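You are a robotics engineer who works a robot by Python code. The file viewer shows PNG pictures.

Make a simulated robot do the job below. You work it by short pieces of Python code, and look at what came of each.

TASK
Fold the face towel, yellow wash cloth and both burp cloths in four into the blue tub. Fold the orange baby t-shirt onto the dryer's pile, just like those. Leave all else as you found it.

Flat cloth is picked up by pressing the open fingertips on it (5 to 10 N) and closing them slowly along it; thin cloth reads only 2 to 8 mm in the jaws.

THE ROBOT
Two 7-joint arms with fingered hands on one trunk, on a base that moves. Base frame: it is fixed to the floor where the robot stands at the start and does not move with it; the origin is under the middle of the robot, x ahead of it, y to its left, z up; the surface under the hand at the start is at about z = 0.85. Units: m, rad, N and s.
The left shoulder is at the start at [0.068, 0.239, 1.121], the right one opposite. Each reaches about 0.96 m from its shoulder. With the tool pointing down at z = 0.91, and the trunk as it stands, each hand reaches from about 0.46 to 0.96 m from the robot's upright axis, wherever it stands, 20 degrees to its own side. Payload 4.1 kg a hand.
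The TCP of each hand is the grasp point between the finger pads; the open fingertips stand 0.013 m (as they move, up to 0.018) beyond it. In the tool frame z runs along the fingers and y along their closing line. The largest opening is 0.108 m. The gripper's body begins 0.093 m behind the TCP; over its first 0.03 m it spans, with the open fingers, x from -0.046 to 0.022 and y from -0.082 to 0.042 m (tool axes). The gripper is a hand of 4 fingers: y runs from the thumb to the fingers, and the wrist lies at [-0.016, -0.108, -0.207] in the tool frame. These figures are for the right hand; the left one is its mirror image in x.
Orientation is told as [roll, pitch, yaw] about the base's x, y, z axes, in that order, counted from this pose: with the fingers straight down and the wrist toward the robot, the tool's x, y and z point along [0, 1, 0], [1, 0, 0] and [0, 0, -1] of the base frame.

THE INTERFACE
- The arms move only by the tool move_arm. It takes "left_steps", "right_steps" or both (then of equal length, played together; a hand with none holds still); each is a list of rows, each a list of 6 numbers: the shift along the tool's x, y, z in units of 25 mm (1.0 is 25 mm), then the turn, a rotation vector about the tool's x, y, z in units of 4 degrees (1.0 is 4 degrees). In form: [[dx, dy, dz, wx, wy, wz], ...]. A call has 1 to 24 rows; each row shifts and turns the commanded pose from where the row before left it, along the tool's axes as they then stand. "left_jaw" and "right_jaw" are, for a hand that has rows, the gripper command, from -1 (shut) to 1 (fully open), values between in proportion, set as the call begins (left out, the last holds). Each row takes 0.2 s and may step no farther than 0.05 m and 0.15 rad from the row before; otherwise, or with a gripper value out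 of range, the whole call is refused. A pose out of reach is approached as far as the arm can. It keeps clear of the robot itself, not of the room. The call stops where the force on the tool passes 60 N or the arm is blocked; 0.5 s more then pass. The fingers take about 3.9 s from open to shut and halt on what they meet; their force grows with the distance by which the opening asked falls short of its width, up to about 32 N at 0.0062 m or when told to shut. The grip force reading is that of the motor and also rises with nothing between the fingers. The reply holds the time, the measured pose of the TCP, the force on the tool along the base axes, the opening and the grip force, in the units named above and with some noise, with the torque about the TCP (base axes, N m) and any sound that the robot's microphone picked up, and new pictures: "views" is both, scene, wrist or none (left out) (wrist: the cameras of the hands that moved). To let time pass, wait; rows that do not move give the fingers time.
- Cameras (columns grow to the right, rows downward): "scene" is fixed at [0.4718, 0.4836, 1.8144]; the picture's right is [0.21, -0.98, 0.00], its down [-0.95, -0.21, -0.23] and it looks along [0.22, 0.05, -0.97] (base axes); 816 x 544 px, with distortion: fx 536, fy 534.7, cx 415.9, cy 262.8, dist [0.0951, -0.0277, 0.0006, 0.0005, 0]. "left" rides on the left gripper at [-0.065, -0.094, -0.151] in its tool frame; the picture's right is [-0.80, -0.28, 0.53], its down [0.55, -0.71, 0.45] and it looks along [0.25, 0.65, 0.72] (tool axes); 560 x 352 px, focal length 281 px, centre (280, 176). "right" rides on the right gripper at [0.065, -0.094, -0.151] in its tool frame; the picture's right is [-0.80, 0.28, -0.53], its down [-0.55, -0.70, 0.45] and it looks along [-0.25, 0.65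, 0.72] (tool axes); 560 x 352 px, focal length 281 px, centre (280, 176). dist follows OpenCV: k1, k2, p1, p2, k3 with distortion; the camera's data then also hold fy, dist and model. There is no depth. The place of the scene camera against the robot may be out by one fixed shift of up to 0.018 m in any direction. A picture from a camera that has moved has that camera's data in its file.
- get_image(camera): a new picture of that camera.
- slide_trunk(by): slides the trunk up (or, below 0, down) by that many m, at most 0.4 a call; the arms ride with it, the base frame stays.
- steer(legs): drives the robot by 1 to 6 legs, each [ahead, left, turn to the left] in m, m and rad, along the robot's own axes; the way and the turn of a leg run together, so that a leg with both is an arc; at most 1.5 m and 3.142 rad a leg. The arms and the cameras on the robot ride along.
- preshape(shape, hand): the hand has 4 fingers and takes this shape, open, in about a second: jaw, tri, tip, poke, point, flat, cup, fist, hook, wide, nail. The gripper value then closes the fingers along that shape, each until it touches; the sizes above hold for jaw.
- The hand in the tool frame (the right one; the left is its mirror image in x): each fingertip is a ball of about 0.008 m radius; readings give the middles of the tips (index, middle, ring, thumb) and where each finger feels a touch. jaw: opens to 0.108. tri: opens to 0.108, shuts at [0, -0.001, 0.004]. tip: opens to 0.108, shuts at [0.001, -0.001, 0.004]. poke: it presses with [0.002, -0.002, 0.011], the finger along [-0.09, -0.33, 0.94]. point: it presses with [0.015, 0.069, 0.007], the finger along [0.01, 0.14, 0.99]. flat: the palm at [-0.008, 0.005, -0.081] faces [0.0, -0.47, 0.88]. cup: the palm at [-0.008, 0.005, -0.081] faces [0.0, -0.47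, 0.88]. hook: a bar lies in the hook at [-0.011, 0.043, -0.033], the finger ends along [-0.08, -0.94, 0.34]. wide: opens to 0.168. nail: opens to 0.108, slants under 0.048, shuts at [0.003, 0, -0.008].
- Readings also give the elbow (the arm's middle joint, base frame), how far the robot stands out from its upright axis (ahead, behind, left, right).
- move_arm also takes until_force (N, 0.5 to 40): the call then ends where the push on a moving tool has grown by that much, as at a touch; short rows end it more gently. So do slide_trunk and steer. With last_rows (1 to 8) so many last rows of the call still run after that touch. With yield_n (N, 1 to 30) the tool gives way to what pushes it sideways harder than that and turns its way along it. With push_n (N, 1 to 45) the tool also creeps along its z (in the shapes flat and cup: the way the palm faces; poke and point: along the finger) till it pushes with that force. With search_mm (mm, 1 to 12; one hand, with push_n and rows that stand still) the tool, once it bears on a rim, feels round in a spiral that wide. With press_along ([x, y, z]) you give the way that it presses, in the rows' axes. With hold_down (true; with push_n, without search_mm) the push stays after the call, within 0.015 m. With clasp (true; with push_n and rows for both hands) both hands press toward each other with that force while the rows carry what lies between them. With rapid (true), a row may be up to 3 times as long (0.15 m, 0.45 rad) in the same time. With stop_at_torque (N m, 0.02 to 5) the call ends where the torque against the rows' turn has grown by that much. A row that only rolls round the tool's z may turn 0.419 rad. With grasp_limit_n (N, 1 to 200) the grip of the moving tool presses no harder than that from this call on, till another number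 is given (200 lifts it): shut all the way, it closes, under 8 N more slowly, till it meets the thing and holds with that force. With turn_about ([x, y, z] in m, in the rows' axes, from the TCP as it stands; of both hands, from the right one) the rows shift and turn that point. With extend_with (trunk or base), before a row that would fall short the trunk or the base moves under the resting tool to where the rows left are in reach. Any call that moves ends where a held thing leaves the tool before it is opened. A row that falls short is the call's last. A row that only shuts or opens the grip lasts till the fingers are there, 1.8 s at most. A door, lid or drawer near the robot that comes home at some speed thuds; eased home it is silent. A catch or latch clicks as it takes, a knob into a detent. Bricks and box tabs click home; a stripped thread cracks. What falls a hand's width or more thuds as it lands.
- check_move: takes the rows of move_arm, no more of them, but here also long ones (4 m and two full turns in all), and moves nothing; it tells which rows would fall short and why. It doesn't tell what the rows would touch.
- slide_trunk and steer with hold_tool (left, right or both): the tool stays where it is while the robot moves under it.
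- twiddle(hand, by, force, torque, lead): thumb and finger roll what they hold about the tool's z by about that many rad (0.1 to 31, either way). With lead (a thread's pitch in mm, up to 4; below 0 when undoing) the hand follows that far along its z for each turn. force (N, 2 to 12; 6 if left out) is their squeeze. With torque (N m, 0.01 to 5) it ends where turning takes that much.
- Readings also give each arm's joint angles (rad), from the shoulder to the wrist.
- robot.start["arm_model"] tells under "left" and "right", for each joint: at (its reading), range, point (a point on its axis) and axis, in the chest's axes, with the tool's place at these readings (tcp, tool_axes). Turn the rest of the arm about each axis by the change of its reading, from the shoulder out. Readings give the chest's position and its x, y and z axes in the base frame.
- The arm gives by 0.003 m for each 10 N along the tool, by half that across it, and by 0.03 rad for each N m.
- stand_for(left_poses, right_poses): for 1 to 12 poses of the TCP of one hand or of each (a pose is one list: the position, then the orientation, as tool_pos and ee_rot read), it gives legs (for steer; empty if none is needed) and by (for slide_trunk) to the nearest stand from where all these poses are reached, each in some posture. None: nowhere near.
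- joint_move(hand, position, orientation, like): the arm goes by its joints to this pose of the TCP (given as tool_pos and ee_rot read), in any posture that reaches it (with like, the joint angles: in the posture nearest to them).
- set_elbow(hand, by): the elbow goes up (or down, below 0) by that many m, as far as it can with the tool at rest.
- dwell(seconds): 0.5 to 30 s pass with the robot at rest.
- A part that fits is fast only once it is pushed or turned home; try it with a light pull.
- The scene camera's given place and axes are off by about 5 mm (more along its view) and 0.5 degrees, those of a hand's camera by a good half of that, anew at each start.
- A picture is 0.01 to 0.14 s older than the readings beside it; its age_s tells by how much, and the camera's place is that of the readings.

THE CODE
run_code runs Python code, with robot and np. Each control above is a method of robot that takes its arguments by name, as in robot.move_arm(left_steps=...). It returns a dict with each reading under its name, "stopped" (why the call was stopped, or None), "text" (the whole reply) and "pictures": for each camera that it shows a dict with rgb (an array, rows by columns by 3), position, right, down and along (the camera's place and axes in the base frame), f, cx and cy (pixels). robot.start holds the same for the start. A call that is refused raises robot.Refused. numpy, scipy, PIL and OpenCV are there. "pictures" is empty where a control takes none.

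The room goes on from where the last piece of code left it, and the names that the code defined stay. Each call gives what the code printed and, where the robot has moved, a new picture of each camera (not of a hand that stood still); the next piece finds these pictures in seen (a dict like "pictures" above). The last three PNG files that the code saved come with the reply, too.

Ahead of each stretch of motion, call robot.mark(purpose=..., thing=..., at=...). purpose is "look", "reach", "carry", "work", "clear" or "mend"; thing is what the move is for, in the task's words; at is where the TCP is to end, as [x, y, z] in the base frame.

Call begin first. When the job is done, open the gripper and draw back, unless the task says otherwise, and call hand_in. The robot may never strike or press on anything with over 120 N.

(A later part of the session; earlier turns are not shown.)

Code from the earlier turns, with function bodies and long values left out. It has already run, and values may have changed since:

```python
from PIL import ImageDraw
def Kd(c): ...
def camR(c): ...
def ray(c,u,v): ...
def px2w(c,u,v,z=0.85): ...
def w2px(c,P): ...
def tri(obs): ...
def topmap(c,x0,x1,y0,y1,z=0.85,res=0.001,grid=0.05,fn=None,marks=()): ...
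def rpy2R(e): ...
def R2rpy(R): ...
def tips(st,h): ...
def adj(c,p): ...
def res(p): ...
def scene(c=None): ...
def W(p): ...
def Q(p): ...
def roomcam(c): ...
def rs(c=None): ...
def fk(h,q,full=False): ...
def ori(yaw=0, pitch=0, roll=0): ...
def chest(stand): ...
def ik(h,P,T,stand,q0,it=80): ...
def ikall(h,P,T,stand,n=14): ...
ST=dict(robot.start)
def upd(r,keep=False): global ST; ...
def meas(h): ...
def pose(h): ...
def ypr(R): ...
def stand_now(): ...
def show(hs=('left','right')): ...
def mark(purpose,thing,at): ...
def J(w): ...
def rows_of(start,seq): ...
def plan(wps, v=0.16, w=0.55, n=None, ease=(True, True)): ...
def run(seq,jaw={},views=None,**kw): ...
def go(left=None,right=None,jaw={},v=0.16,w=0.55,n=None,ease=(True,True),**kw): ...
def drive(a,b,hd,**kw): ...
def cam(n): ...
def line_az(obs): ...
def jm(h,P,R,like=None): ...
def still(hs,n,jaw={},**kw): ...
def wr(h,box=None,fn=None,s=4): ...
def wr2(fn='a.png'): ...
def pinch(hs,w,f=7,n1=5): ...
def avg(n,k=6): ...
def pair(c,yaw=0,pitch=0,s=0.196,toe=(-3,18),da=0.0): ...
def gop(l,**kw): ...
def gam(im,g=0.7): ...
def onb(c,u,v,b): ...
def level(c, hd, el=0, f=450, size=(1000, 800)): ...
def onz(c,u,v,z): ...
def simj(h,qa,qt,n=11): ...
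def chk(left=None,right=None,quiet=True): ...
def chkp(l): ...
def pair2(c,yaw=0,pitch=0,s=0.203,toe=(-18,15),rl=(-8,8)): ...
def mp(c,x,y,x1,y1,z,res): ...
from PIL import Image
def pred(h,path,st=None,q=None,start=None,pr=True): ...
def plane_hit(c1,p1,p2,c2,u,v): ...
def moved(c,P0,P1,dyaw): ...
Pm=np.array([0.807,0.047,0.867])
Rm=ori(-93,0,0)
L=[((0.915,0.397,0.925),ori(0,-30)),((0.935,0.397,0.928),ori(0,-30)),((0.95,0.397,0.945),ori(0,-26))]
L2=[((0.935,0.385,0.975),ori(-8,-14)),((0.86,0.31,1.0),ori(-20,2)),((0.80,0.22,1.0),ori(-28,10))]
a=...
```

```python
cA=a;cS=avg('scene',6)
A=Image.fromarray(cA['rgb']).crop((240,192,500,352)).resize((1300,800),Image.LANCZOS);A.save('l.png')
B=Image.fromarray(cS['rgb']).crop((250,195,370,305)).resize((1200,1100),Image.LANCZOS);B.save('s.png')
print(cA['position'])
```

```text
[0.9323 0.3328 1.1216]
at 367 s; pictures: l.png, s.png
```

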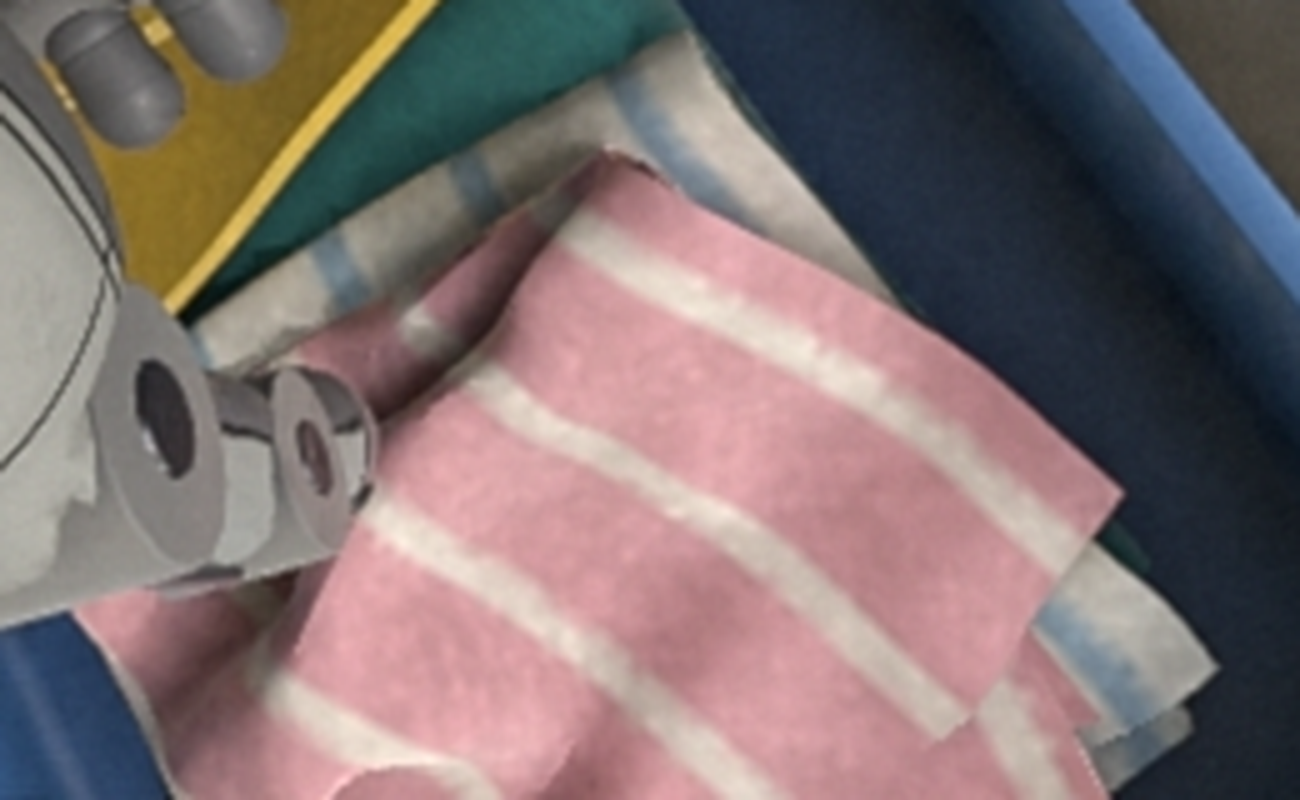

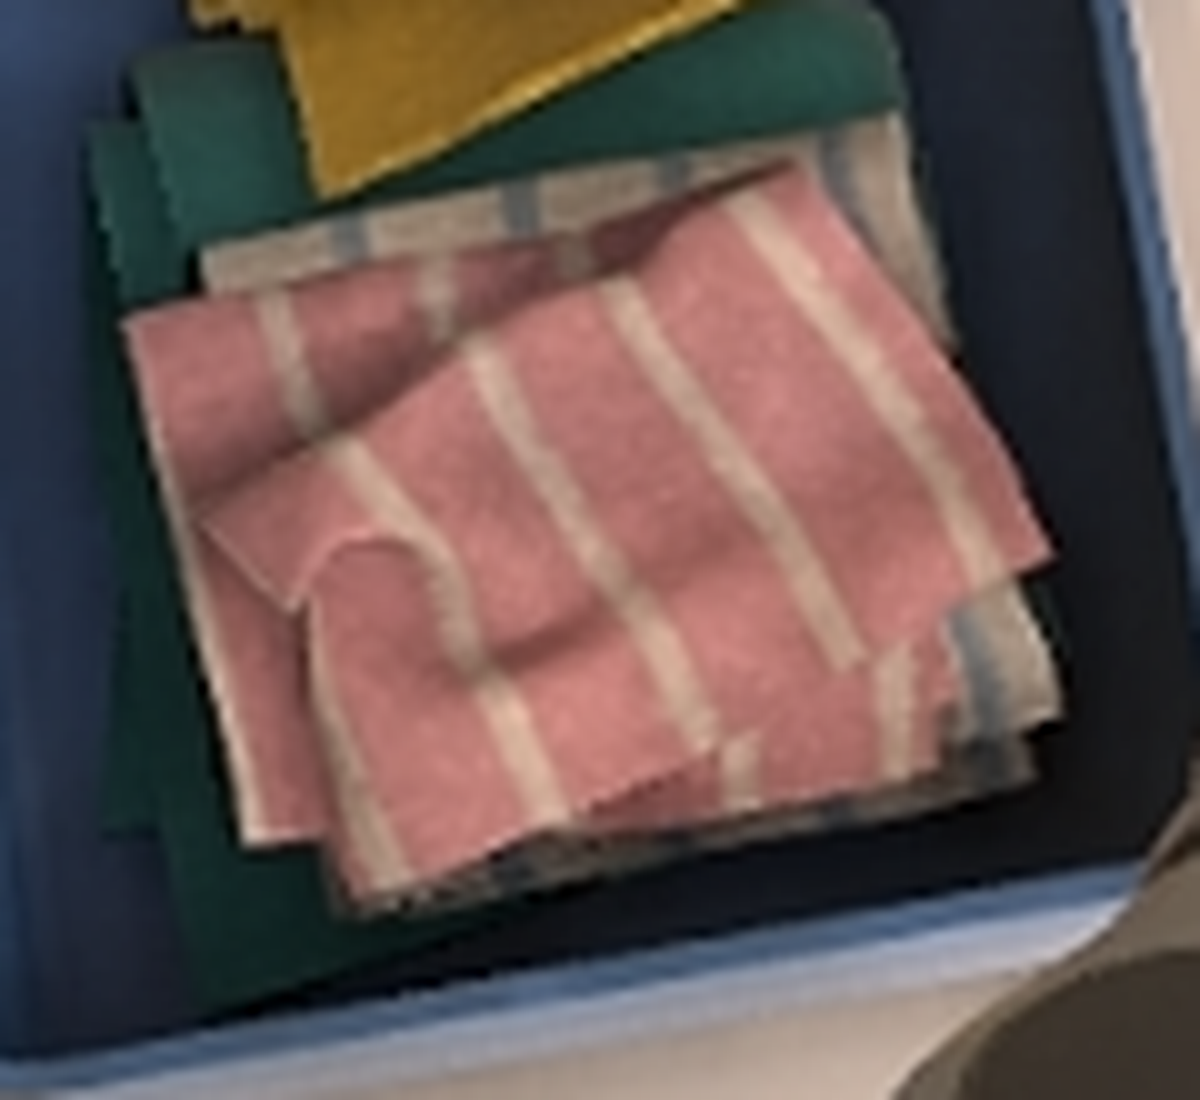

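```python
def t2(pa,ps):
    P,e=tri([(cA,240+pa[0]/5,192+pa[1]/5),(cS,250+ps[0]/10,195+ps[1]/10)]);return np.round(P,4),round(e[0],4)
for n,pa,ps in (('top corner',(1122,492),(1055,552)),('stripe1 end',(1075,555),(990,575)),('stripe2 end',(950,735),(850,665)),('low corner',(1100,720),(957,700)),('striped corner',(1217,665),(1062,712)),('striped low',(1195,722),(1035,770)),
  ('ridge0',(610,150),(798,160)),('ridge1',(572,215),(740,195)),('ridge2',(485,365),(612,277)),('ridge3',(372,495),(475,340)),('ridge4',(270,672),(338,440)),('fold2',(410,315),(572,245)),('fold end',(78,612),(122,320)),('striped far',(688,35),(895,112))):
    print(n,t2(pa,ps))
```

```text
top corner (array([0.8549, 0.3231, 0.8833]), 0.0004)
stripe1 end (array([0.8517, 0.3341, 0.8876]), 0.0011)
stripe2 end (array([0.839 , 0.3614, 0.89  ]), 0.0005)
low corner (array([0.8309, 0.3438, 0.884 ]), 0.0009)
striped corner (array([0.8275, 0.3264, 0.8752]), 0.0009)
striped low (array([0.8193, 0.3333, 0.8686]), 0.0009)
ridge0 (array([0.9304, 0.3556, 0.8994]), 0.0006)
ridge1 (array([0.9252, 0.3661, 0.9006]), 0.0011)
ridge2 (array([0.9131, 0.3899, 0.9021]), 0.0017)
ridge3 (array([0.905 , 0.4151, 0.9039]), 0.0015)
ridge4 (array([0.8901, 0.4411, 0.9079]), 0.0006)
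fold2 (array([0.9243, 0.3984, 0.8911]), 0.0009)
fold end (array([0.9141, 0.4707, 0.9088]), 0.0059)
striped far (array([0.9389, 0.3373, 0.893 ]), 0.0011)
at 367 s; pictures: none, as the robot has not moved
```

```python
Pg=np.array([0.892,0.4163,0.902]);Rg=ori(14,-10)
L=[((0.84,0.33,0.99),ori(-10,2)),((0.885,0.41,0.955),ori(10,-8)),(Pg+[0,0,0.02],Rg)]
pred('left',L+[(Pg,Rg)])
if chk(left=L+[(Pg,Rg)]):
    mark('mend','pink burp cloth',Pg)
    r=go(left=L,jaw={'left':0.036},v=0.14);show(['left'])
    cl=avg('left',3)
    tips=[Pg+Rg@np.array(t) for t in ST['left_fingertips']];print(np.round(tips,3))
    Image.fromarray(cl['rgb']).crop((200,112,500,352)).resize((1200,960),Image.LANCZOS).save('l.png')
    topmap(cl,0.78,0.98,0.30,0.50,z=0.90,res=0.00025,marks=tips,fn='a.png')
```

```text
left [ 1.11  1.69 -1.41  2.17  0.9  -0.76  1.16] 0.0001 elb [0.47 0.57 1.28] wr [0.73 0.37 1.19]
left [ 1.15  1.58 -1.44  1.87  1.15 -0.92  1.15] 0.0 elb [0.51 0.56 1.27] wr [0.8  0.41 1.17]
left [ 1.12  1.53 -1.46  1.79  1.14 -0.92  1.2 ] 0.0001 elb [0.52 0.55 1.25] wr [0.82 0.41 1.14]
left [ 1.09  1.51 -1.47  1.78  1.11 -0.89  1.22] 0.0001 elb [0.53 0.55 1.24] wr [0.82 0.41 1.12]
t 370.2 stop None stand [  0.166   0.022 -12.086   1.201]
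  left [0.8933 0.4158 0.9214] [13.6 -9.9 -0.2] w 0.0351 g 0.0 F [ 1.3 -0.   0.8] elb [0.52 0.54 1.26] q [ 1.14  1.54 -1.49  1.79  1.15 -0.89  1.19]
[[0.916 0.415 0.894]
 [0.914 0.431 0.893]
 [0.91  0.449 0.898]
 [0.867 0.412 0.904]]
at 370 s; pictures: scene, left, l.png, a.png
```

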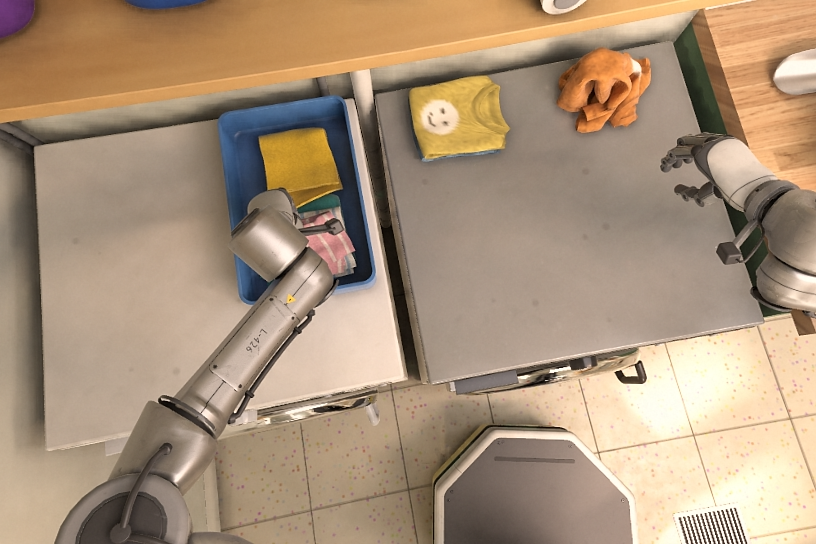

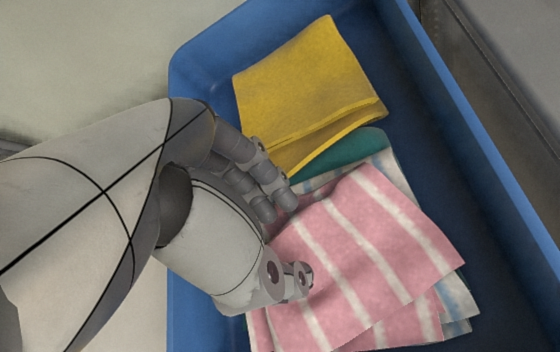

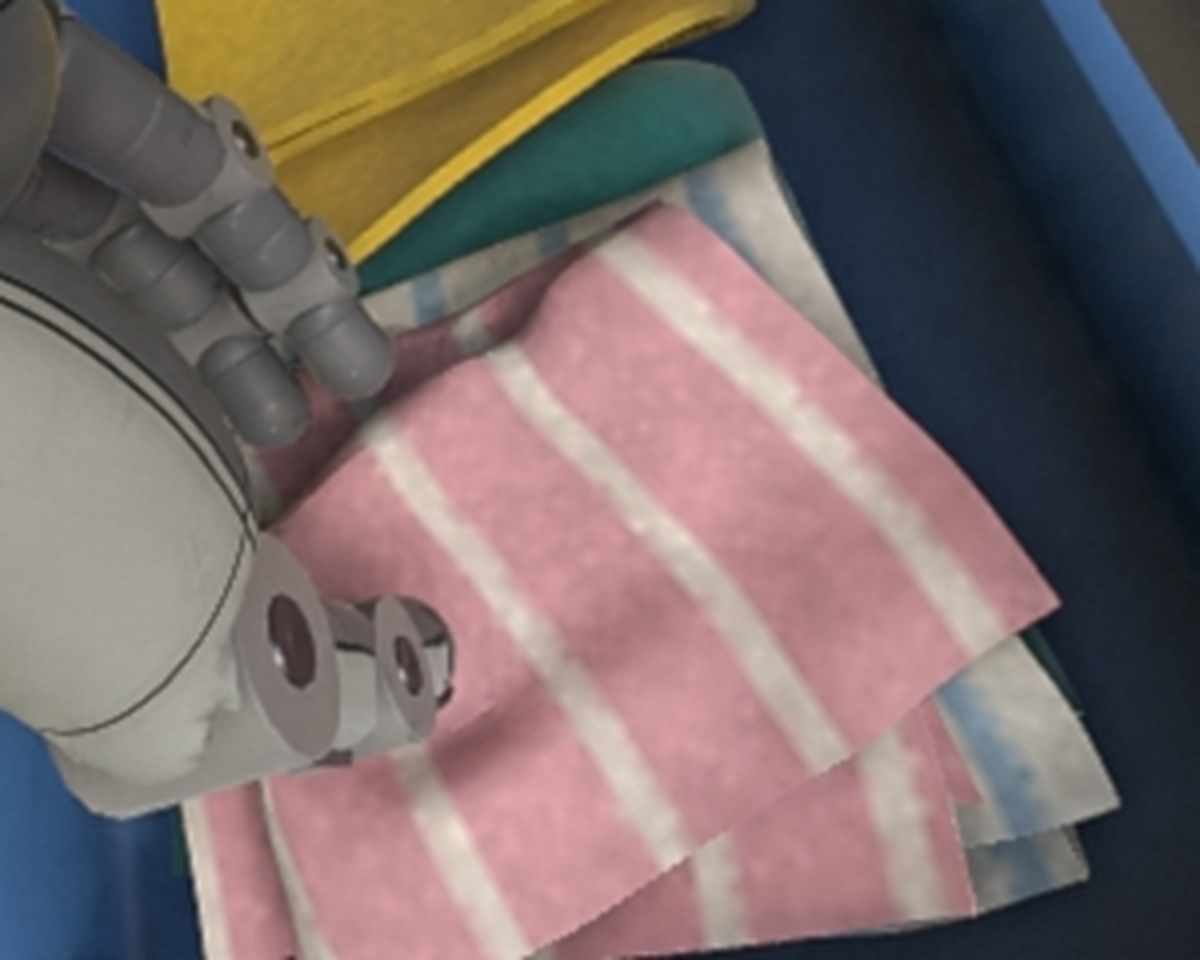

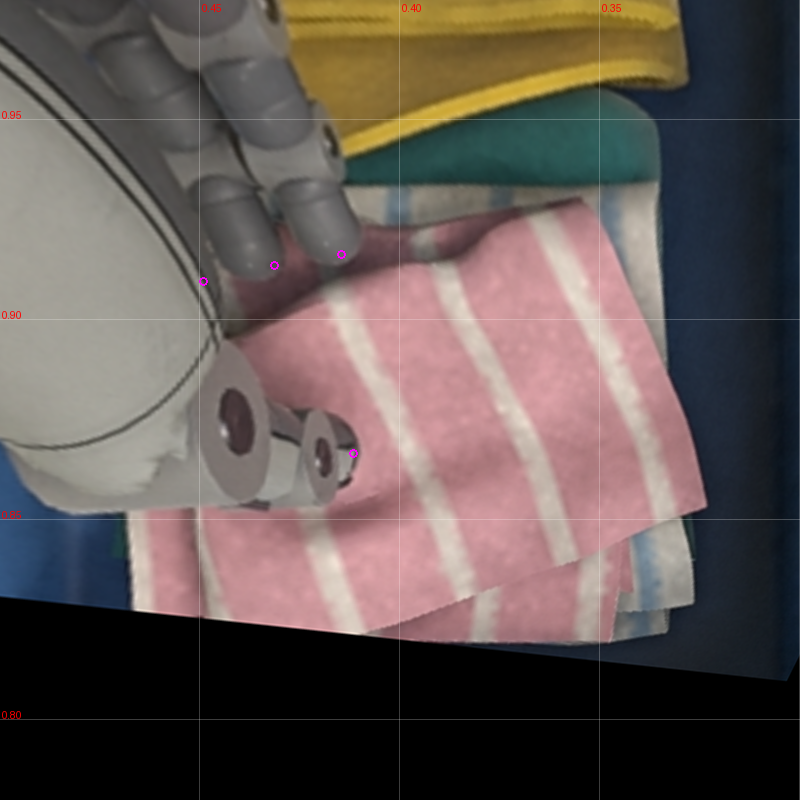

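```python
Pg=np.array([0.8905,0.418,0.904])
r=go(left=[(Pg,Rg)],v=0.06);show(['left'])
r=still(['left'],4,jaw={'left':0});show(['left'])
a=wr('left',(200,112,500,352),s=3)
r=go(left=[(Pg+[-0.005,0,0.05],Rg)],v=0.07);show(['left'])
b=wr('left',(200,112,500,352),s=3)
im=Image.new('RGB',(1800,720));im.paste(a,(0,0));im.paste(b,(900,0));im.save('a.png')
```

```text
t 371.1 stop None stand [  0.166   0.022 -12.086   1.201]
  left [0.8906 0.4175 0.9037] [ 14.1 -10.   -0.3] w 0.0351 g 0.1 F [2.6 1.  0.8] elb [0.52 0.55 1.25] q [ 1.11  1.52 -1.5   1.78  1.11 -0.87  1.23]
t 374.4 stop None stand [  0.166   0.022 -12.086   1.201]
  left [0.8904 0.4175 0.904 ] [ 14.1 -10.   -0.3] w 0.0 g 31.5 F [2.6 1.  0.7] elb [0.52 0.55 1.25] q [ 1.11  1.52 -1.5   1.78  1.11 -0.87  1.23]
t 375.9 stop None stand [  0.166   0.022 -12.086   1.201]
  left [0.8858 0.4186 0.9539] [14.2 -9.9  0.2] w 0.0 g 32.3 F [ 2.  -0.2 -1. ] elb [0.51 0.55 1.27] q [ 1.17  1.58 -1.45  1.83  1.19 -0.96  1.17]
at 376 s; pictures: scene, left, a.png
```

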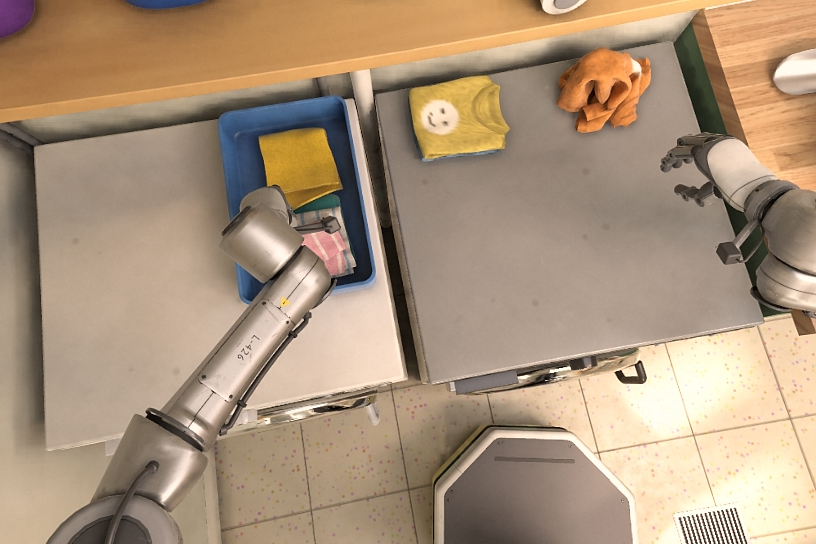

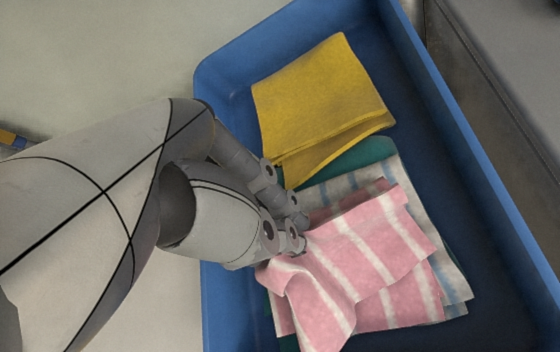

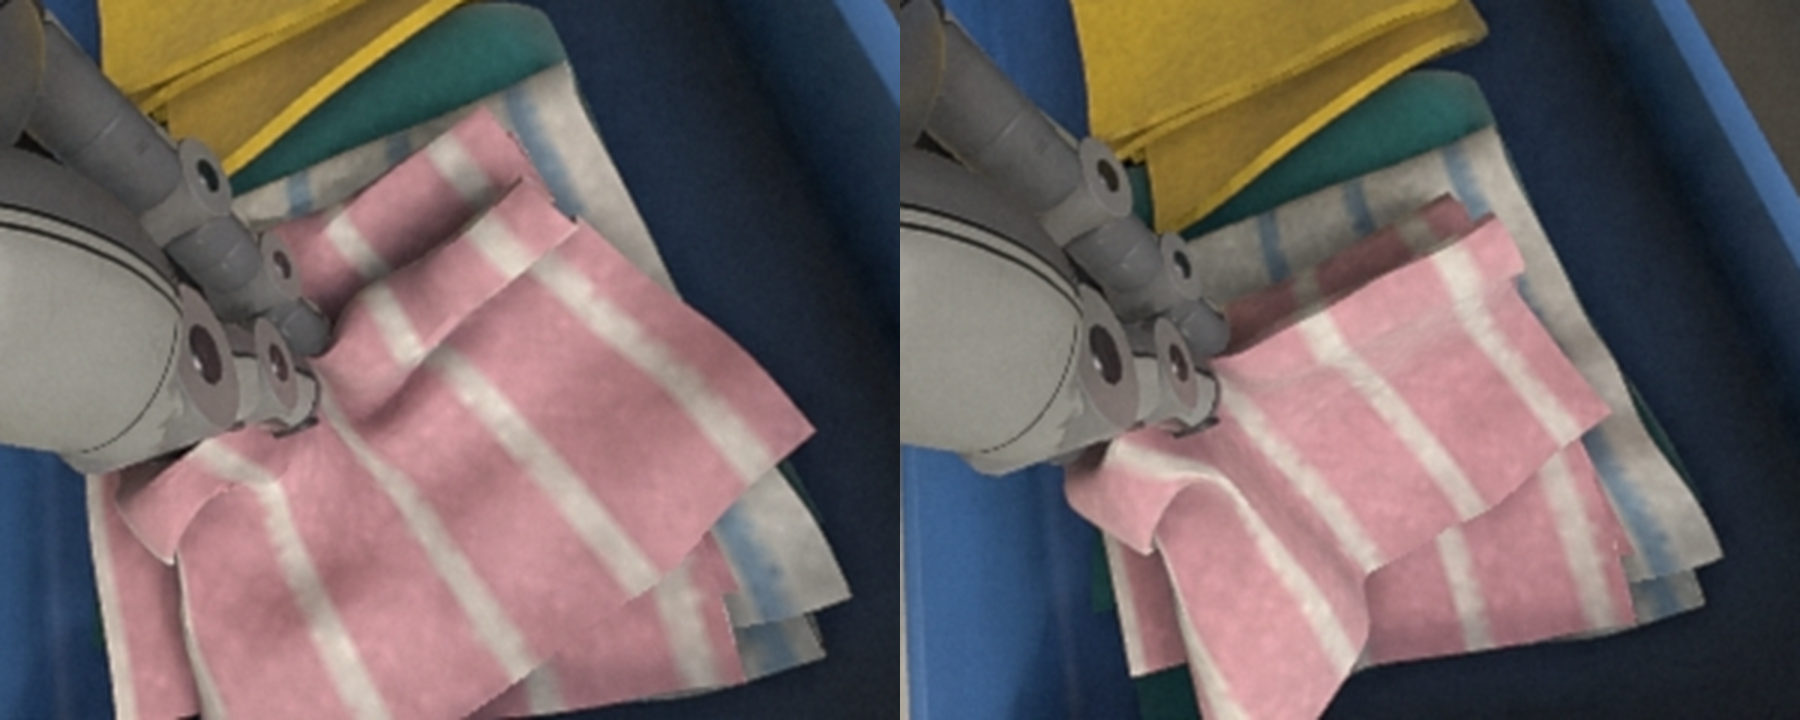

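```python
L=[((0.87,0.417,1.01),ori(10,-3)),((0.835,0.405,1.07),ori(4,5)),((0.80,0.32,1.125),ori(-5,10)),((0.79,0.16,1.14),ori(-12,10))]
Rr=[((0.83,-0.18,1.0),ori(12,12,12)),((0.80,-0.13,1.0),ori(12,8,32)),((0.77,-0.07,1.005),ori(8,3,55)),((0.755,-0.01,1.005),ori(0,0,72))]
pred('left',L);pred('right',Rr)
if chk(left=L,right=Rr):
    mark('mend','pink burp cloth',L[-1][0])
    r=go(left=L,right=Rr,jaw={'right':0.03},v=0.14,w=0.55);show()
    cr=avg('right',2);cl=avg('left',2);cs=avg('scene',2)
    LR=level(cr,55,-12,f=700,size=(1100,1000));Image.fromarray(LR['rgb']).save('r.png')
    Image.fromarray(cl['rgb']).resize((1120,704),Image.LANCZOS).save('l.png')
```

```text
left [ 1.19  1.7  -1.42  1.98  1.11 -0.93  1.19] 0.0001 elb [0.47 0.57 1.29] wr [0.77 0.42 1.22]
left [ 1.21  1.86 -1.38  2.18  1.01 -0.87  1.21] 0.0002 elb [0.42 0.59 1.32] wr [0.71 0.41 1.27]
left [ 1.3   1.88 -1.3   2.38  1.   -0.94  1.25] 0.0 elb [0.41 0.58 1.33] wr [0.66 0.35 1.31]
left [ 1.44  1.52 -1.24  2.44  0.98 -1.24  1.42] 0.0 elb [0.54 0.53 1.31] wr [0.65 0.21 1.32]
right [ 1.11  0.9  -1.13  1.97  0.78 -0.9   1.1 ] 0.0 elb [ 0.46 -0.51  1.14] wr [ 0.7  -0.27  1.17]
right [ 1.05  0.9  -1.07  1.98  1.01 -0.72  1.12] 0.0 elb [ 0.45 -0.51  1.12] wr [ 0.7  -0.28  1.15]
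right [ 0.9   0.81 -0.97  2.02  1.05 -0.58  1.3 ] 0.0 elb [ 0.44 -0.5   1.06] wr [ 0.68 -0.26  1.1 ]
right [ 0.65  0.57 -0.84  2.04  0.71 -0.59  1.59] 0.0001 elb [ 0.41 -0.43  0.95] wr [ 0.65 -0.21  1.05]
t 379.7 stop None stand [  0.166   0.022 -12.086   1.2  ]
  left [0.7897 0.1597 1.1397] [-12.   10.2   0.1] w 0.0 g 32.0 F [1.8 1.3 0.8] elb [0.53 0.53 1.31] q [ 1.44  1.53 -1.25  2.45  0.98 -1.24  1.42]
  right [ 0.7544 -0.0109  1.0041] [ 0.2  0.2 71.8] w 0.03 g 0.0 F [-0.2 -2.  -0.2] elb [ 0.4  -0.44  0.95] q [ 0.65  0.56 -0.84  2.04  0.7  -0.59  1.58]
at 381 s; pictures: scene, right, left, r.png, l.png
```

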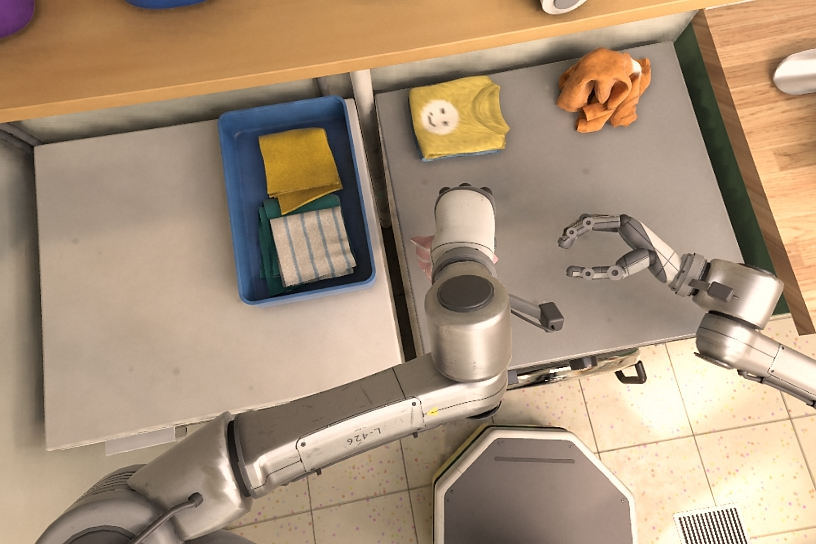

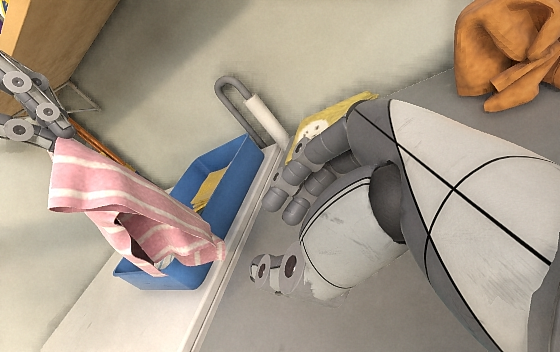

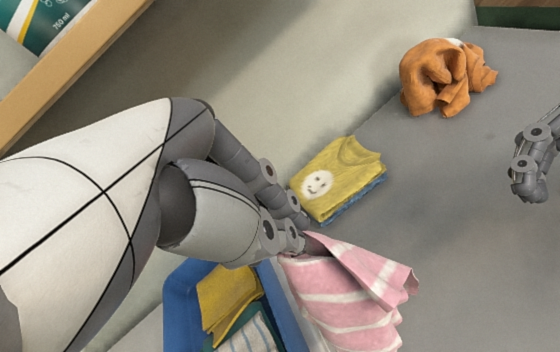

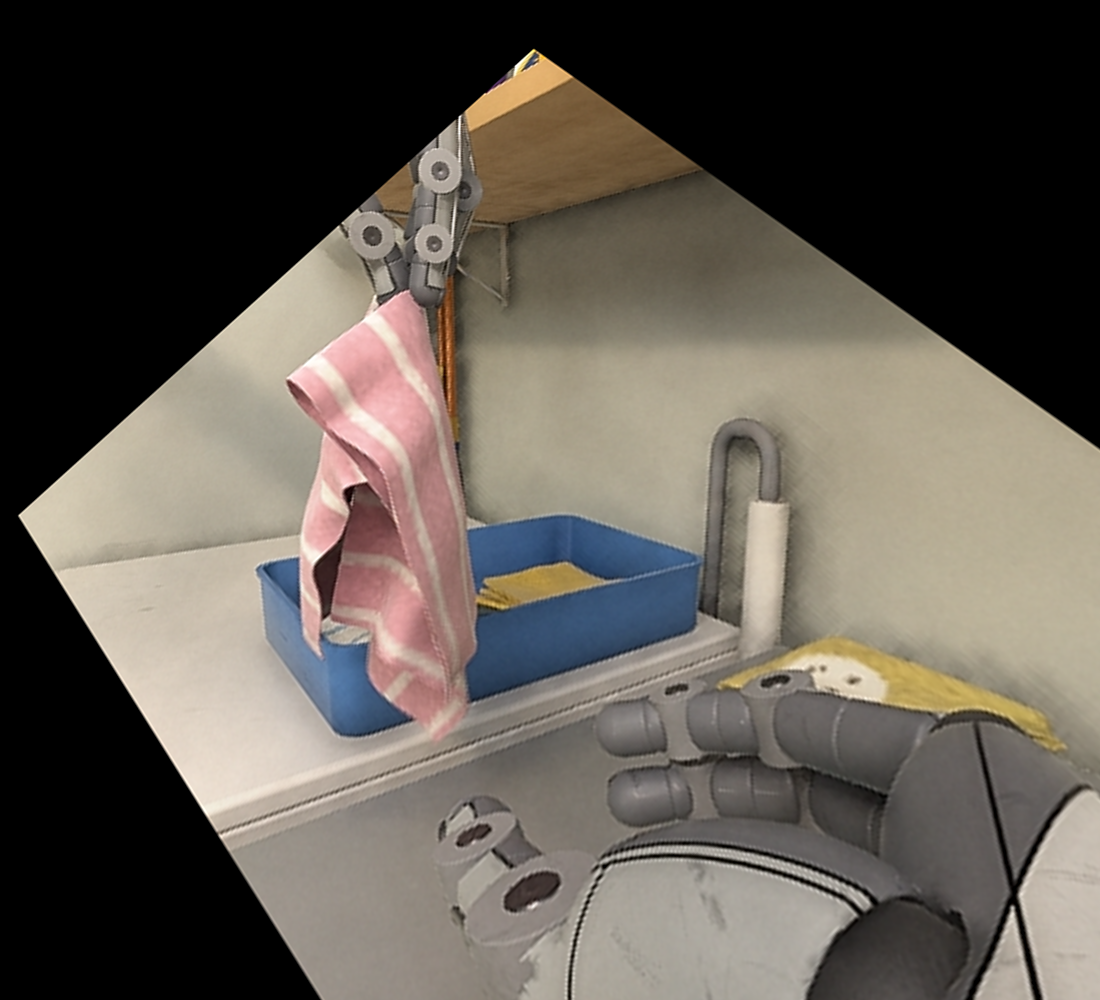

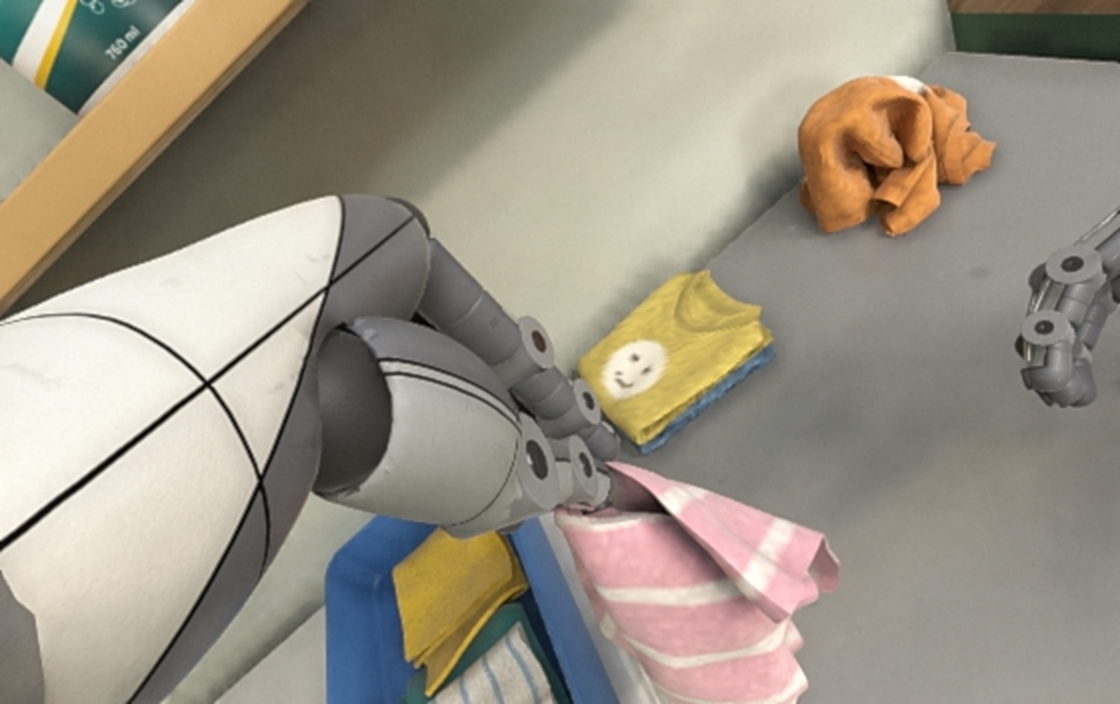

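```python
cr=avg('right',6);cl=avg('left',4)
LR=level(cr,62,-17,f=1500,size=(900,1150));Image.fromarray(LR['rgb']).save('r.png')
Image.fromarray(cl['rgb']).crop((260,212,440,352)).resize((1080,840),Image.LANCZOS).save('l.png')
print(cr['position'],cl['position'])
```

```text
[ 0.6619 -0.1346  1.1135] [0.6601 0.1216 1.2716]
at 381 s; pictures: r.png, l.png
```

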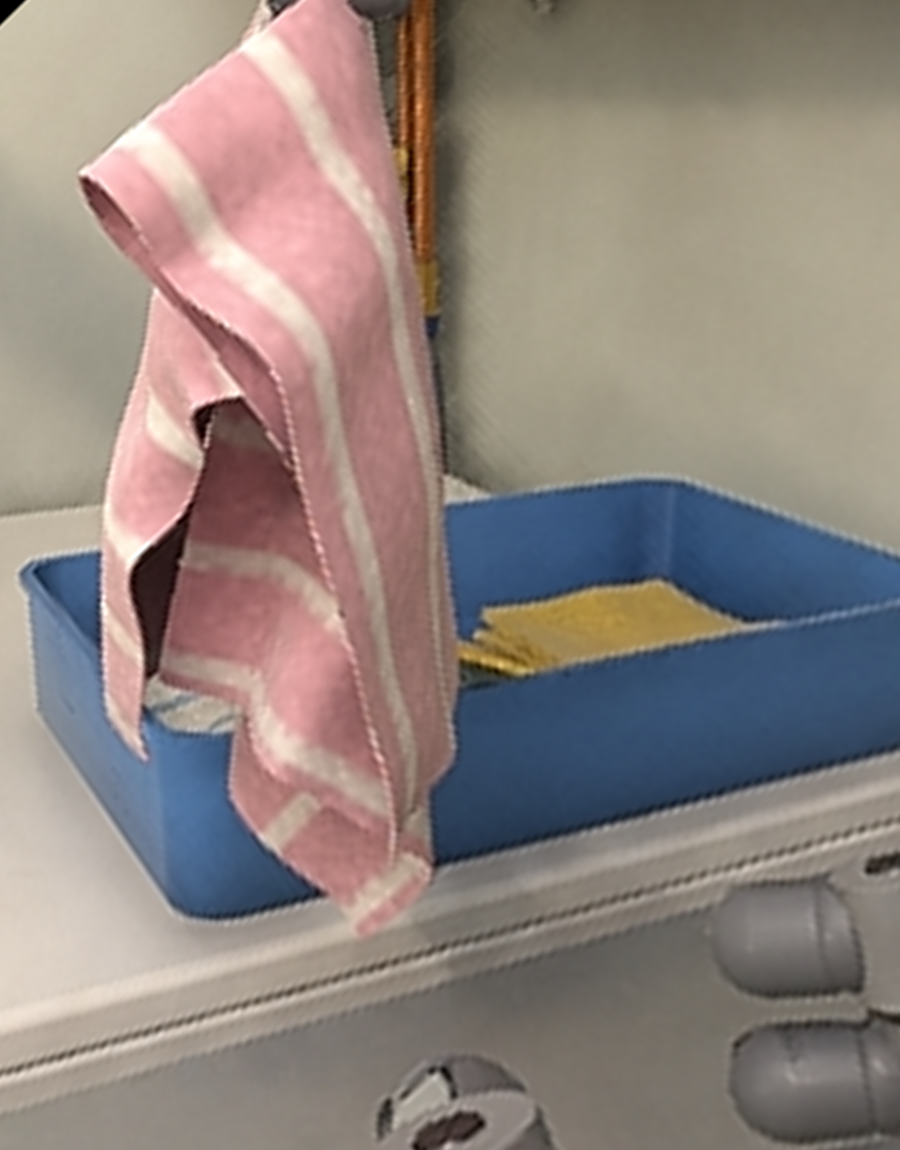

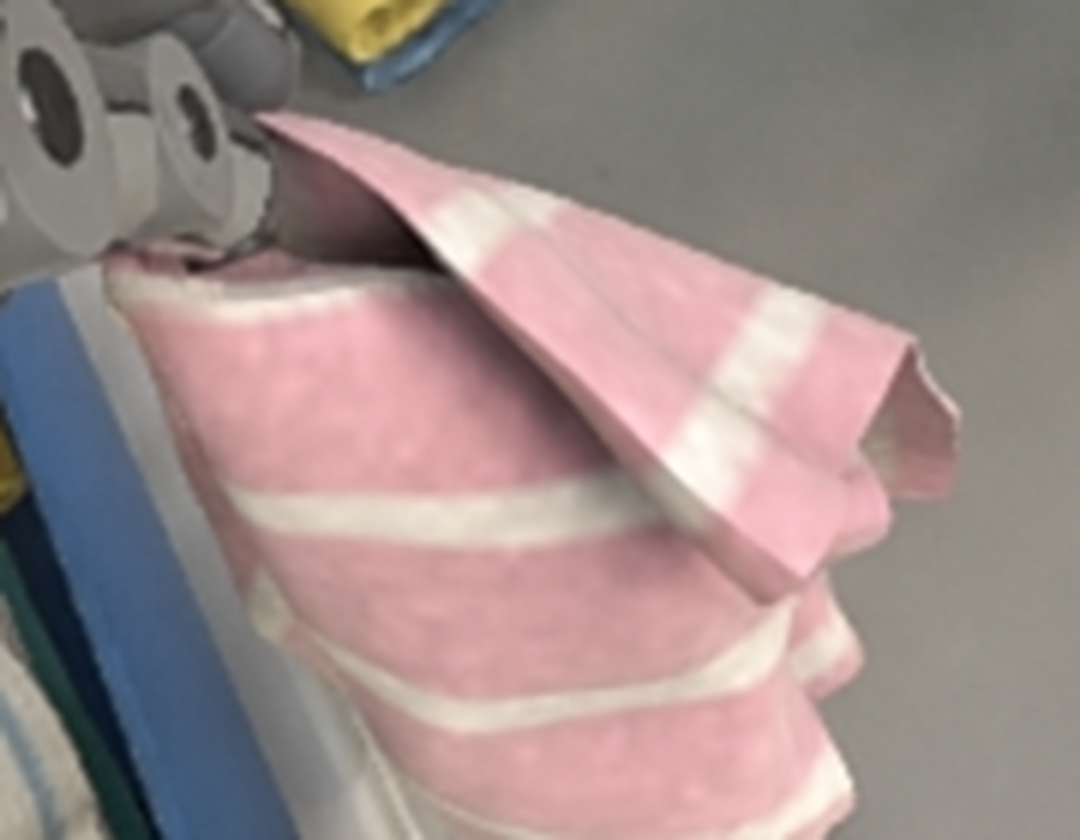

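```python
def lp(x,y): return (260+x/6,212+y/6)
for n,pr_ in (('tip',(360,937)),('hook',(432,872)),('e',(395,862)),('bulge',(456,745)),('c2',(145,757)),('loop',(82,178)),('b',(230,790))):
    print(n)
    for q in ((950,495),(892,498),(958,410),(912,340),(860,660),(812,697),(850,790),(770,603),(888,515)):
        P,e=tri([(LR,*pr_),(cl,*lp(*q))])
        if e[0]<0.003: print('   ',q,np.round(P,4),round(e[0],4))
im=Image.fromarray(cl['rgb']).resize((1120,704),Image.LANCZOS);d=ImageDraw.Draw(im)
for z in np.arange(0.92,1.02,0.01):
    u,v=w2px(cl,px2w(LR,360,937,z))[0]*2;d.ellipse([u-2,v-2,u+2,v+2],fill='red');d.text((u+4,v),'%.2f'%z,fill='blue')
im.crop((520,400,1000,704)).resize((1440,912),Image.LANCZOS).save('a.png')
```

```text
tip
    (770, 603) [0.7964 0.1619 0.9225] 0.0018
hook
    (958, 410) [0.7875 0.1117 0.9648] 0.0011
e
    (892, 498) [0.7868 0.1296 0.9584] 0.002
    (958, 410) [0.7825 0.1125 0.9694] 0.0019
    (888, 515) [0.7868 0.1318 0.9569] 0.003
bulge
    (912, 340) [0.7902 0.1097 0.9923] 0.0028
c2
    (850, 790) [0.7467 0.1622 0.9805] 0.0023
loop
    (950, 495) [0.7267 0.1215 1.103 ] 0.0022
    (892, 498) [0.7286 0.1259 1.1031] 0.0014
    (958, 410) [0.7282 0.1165 1.1042] 0.0008
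    (888, 515) [0.7284 0.127  1.1029] 0.0019
b
    (860, 660) [0.7613 0.15   0.9745] 0.002
    (812, 697) [0.7639 0.16   0.9694] 0.0013
at 381 s; pictures: a.png
```

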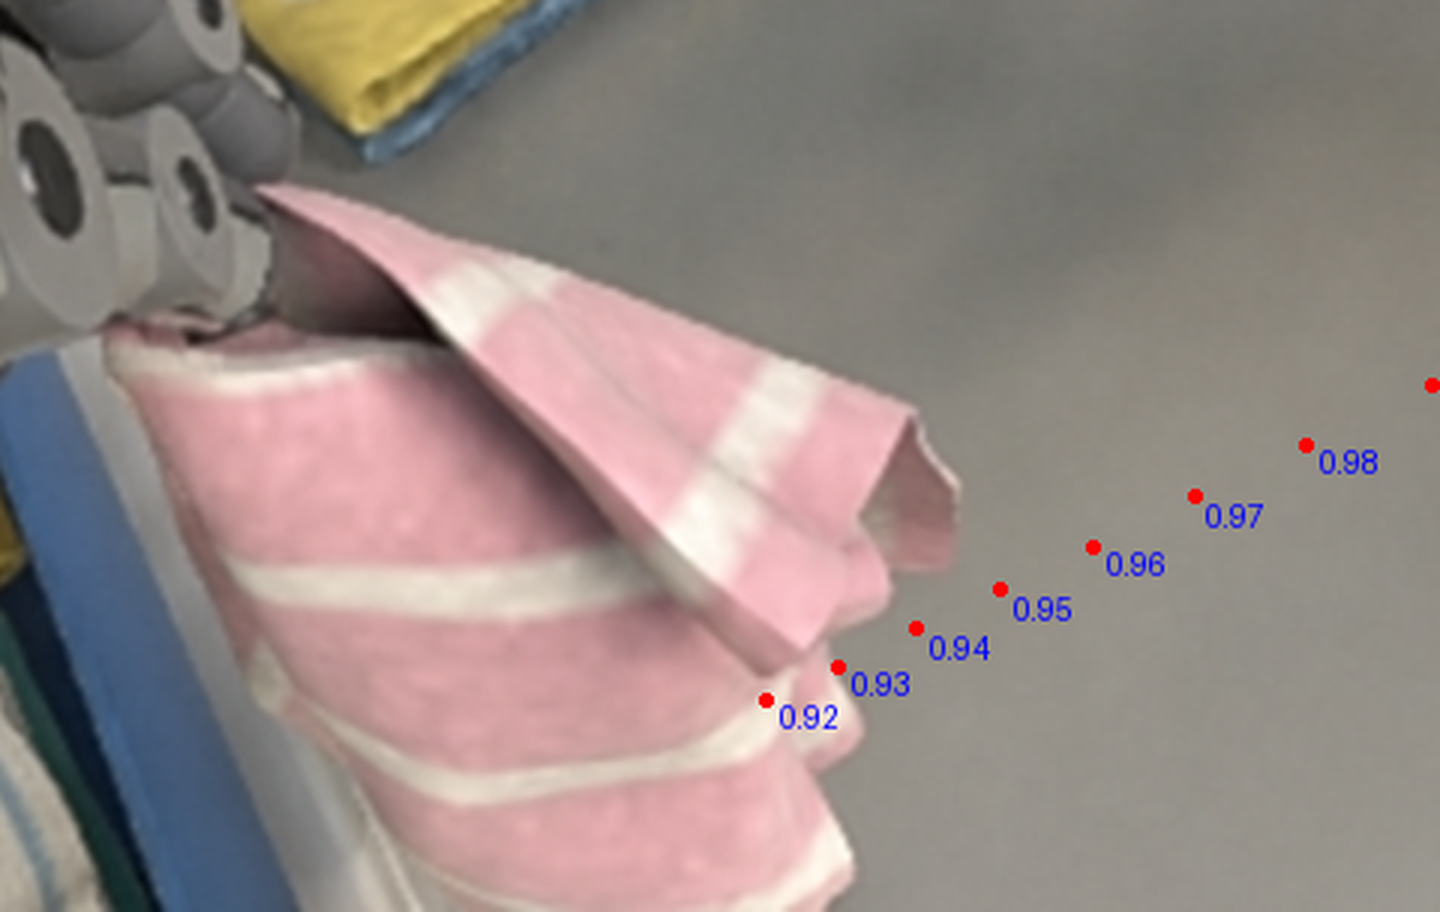

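```python
Rg=ori(-15,0,72);Pp=np.array([0.764,0.06,0.992])
if chk(right=[(Pp,Rg)]):
    mark('mend','pink burp cloth',(0.782,0.128,0.975))
    r=go(right=[(Pp,Rg)],v=0.1);show(['right'])
cr2=avg('right',5);cl2=avg('left',3)
LR2=level(cr2,48,-24,f=1200,size=(900,1150));Image.fromarray(LR2['rgb']).save('r.png')
Image.fromarray(cl2['rgb']).crop((260,182,480,352)).resize((1320,1020),Image.LANCZOS).save('l.png')
```

```text
t 382.5 stop None stand [  0.166   0.022 -12.086   1.2  ]
  right [0.7641 0.0603 0.9929] [-15.1  -0.1  72. ] w 0.03 g 0.0 F [-0.6 -2.6  0.7] elb [ 0.39 -0.31  0.88] q [ 0.52  0.2  -0.85  1.98  0.1  -0.83  1.83]
at 383 s; pictures: scene, right, r.png, l.png
```

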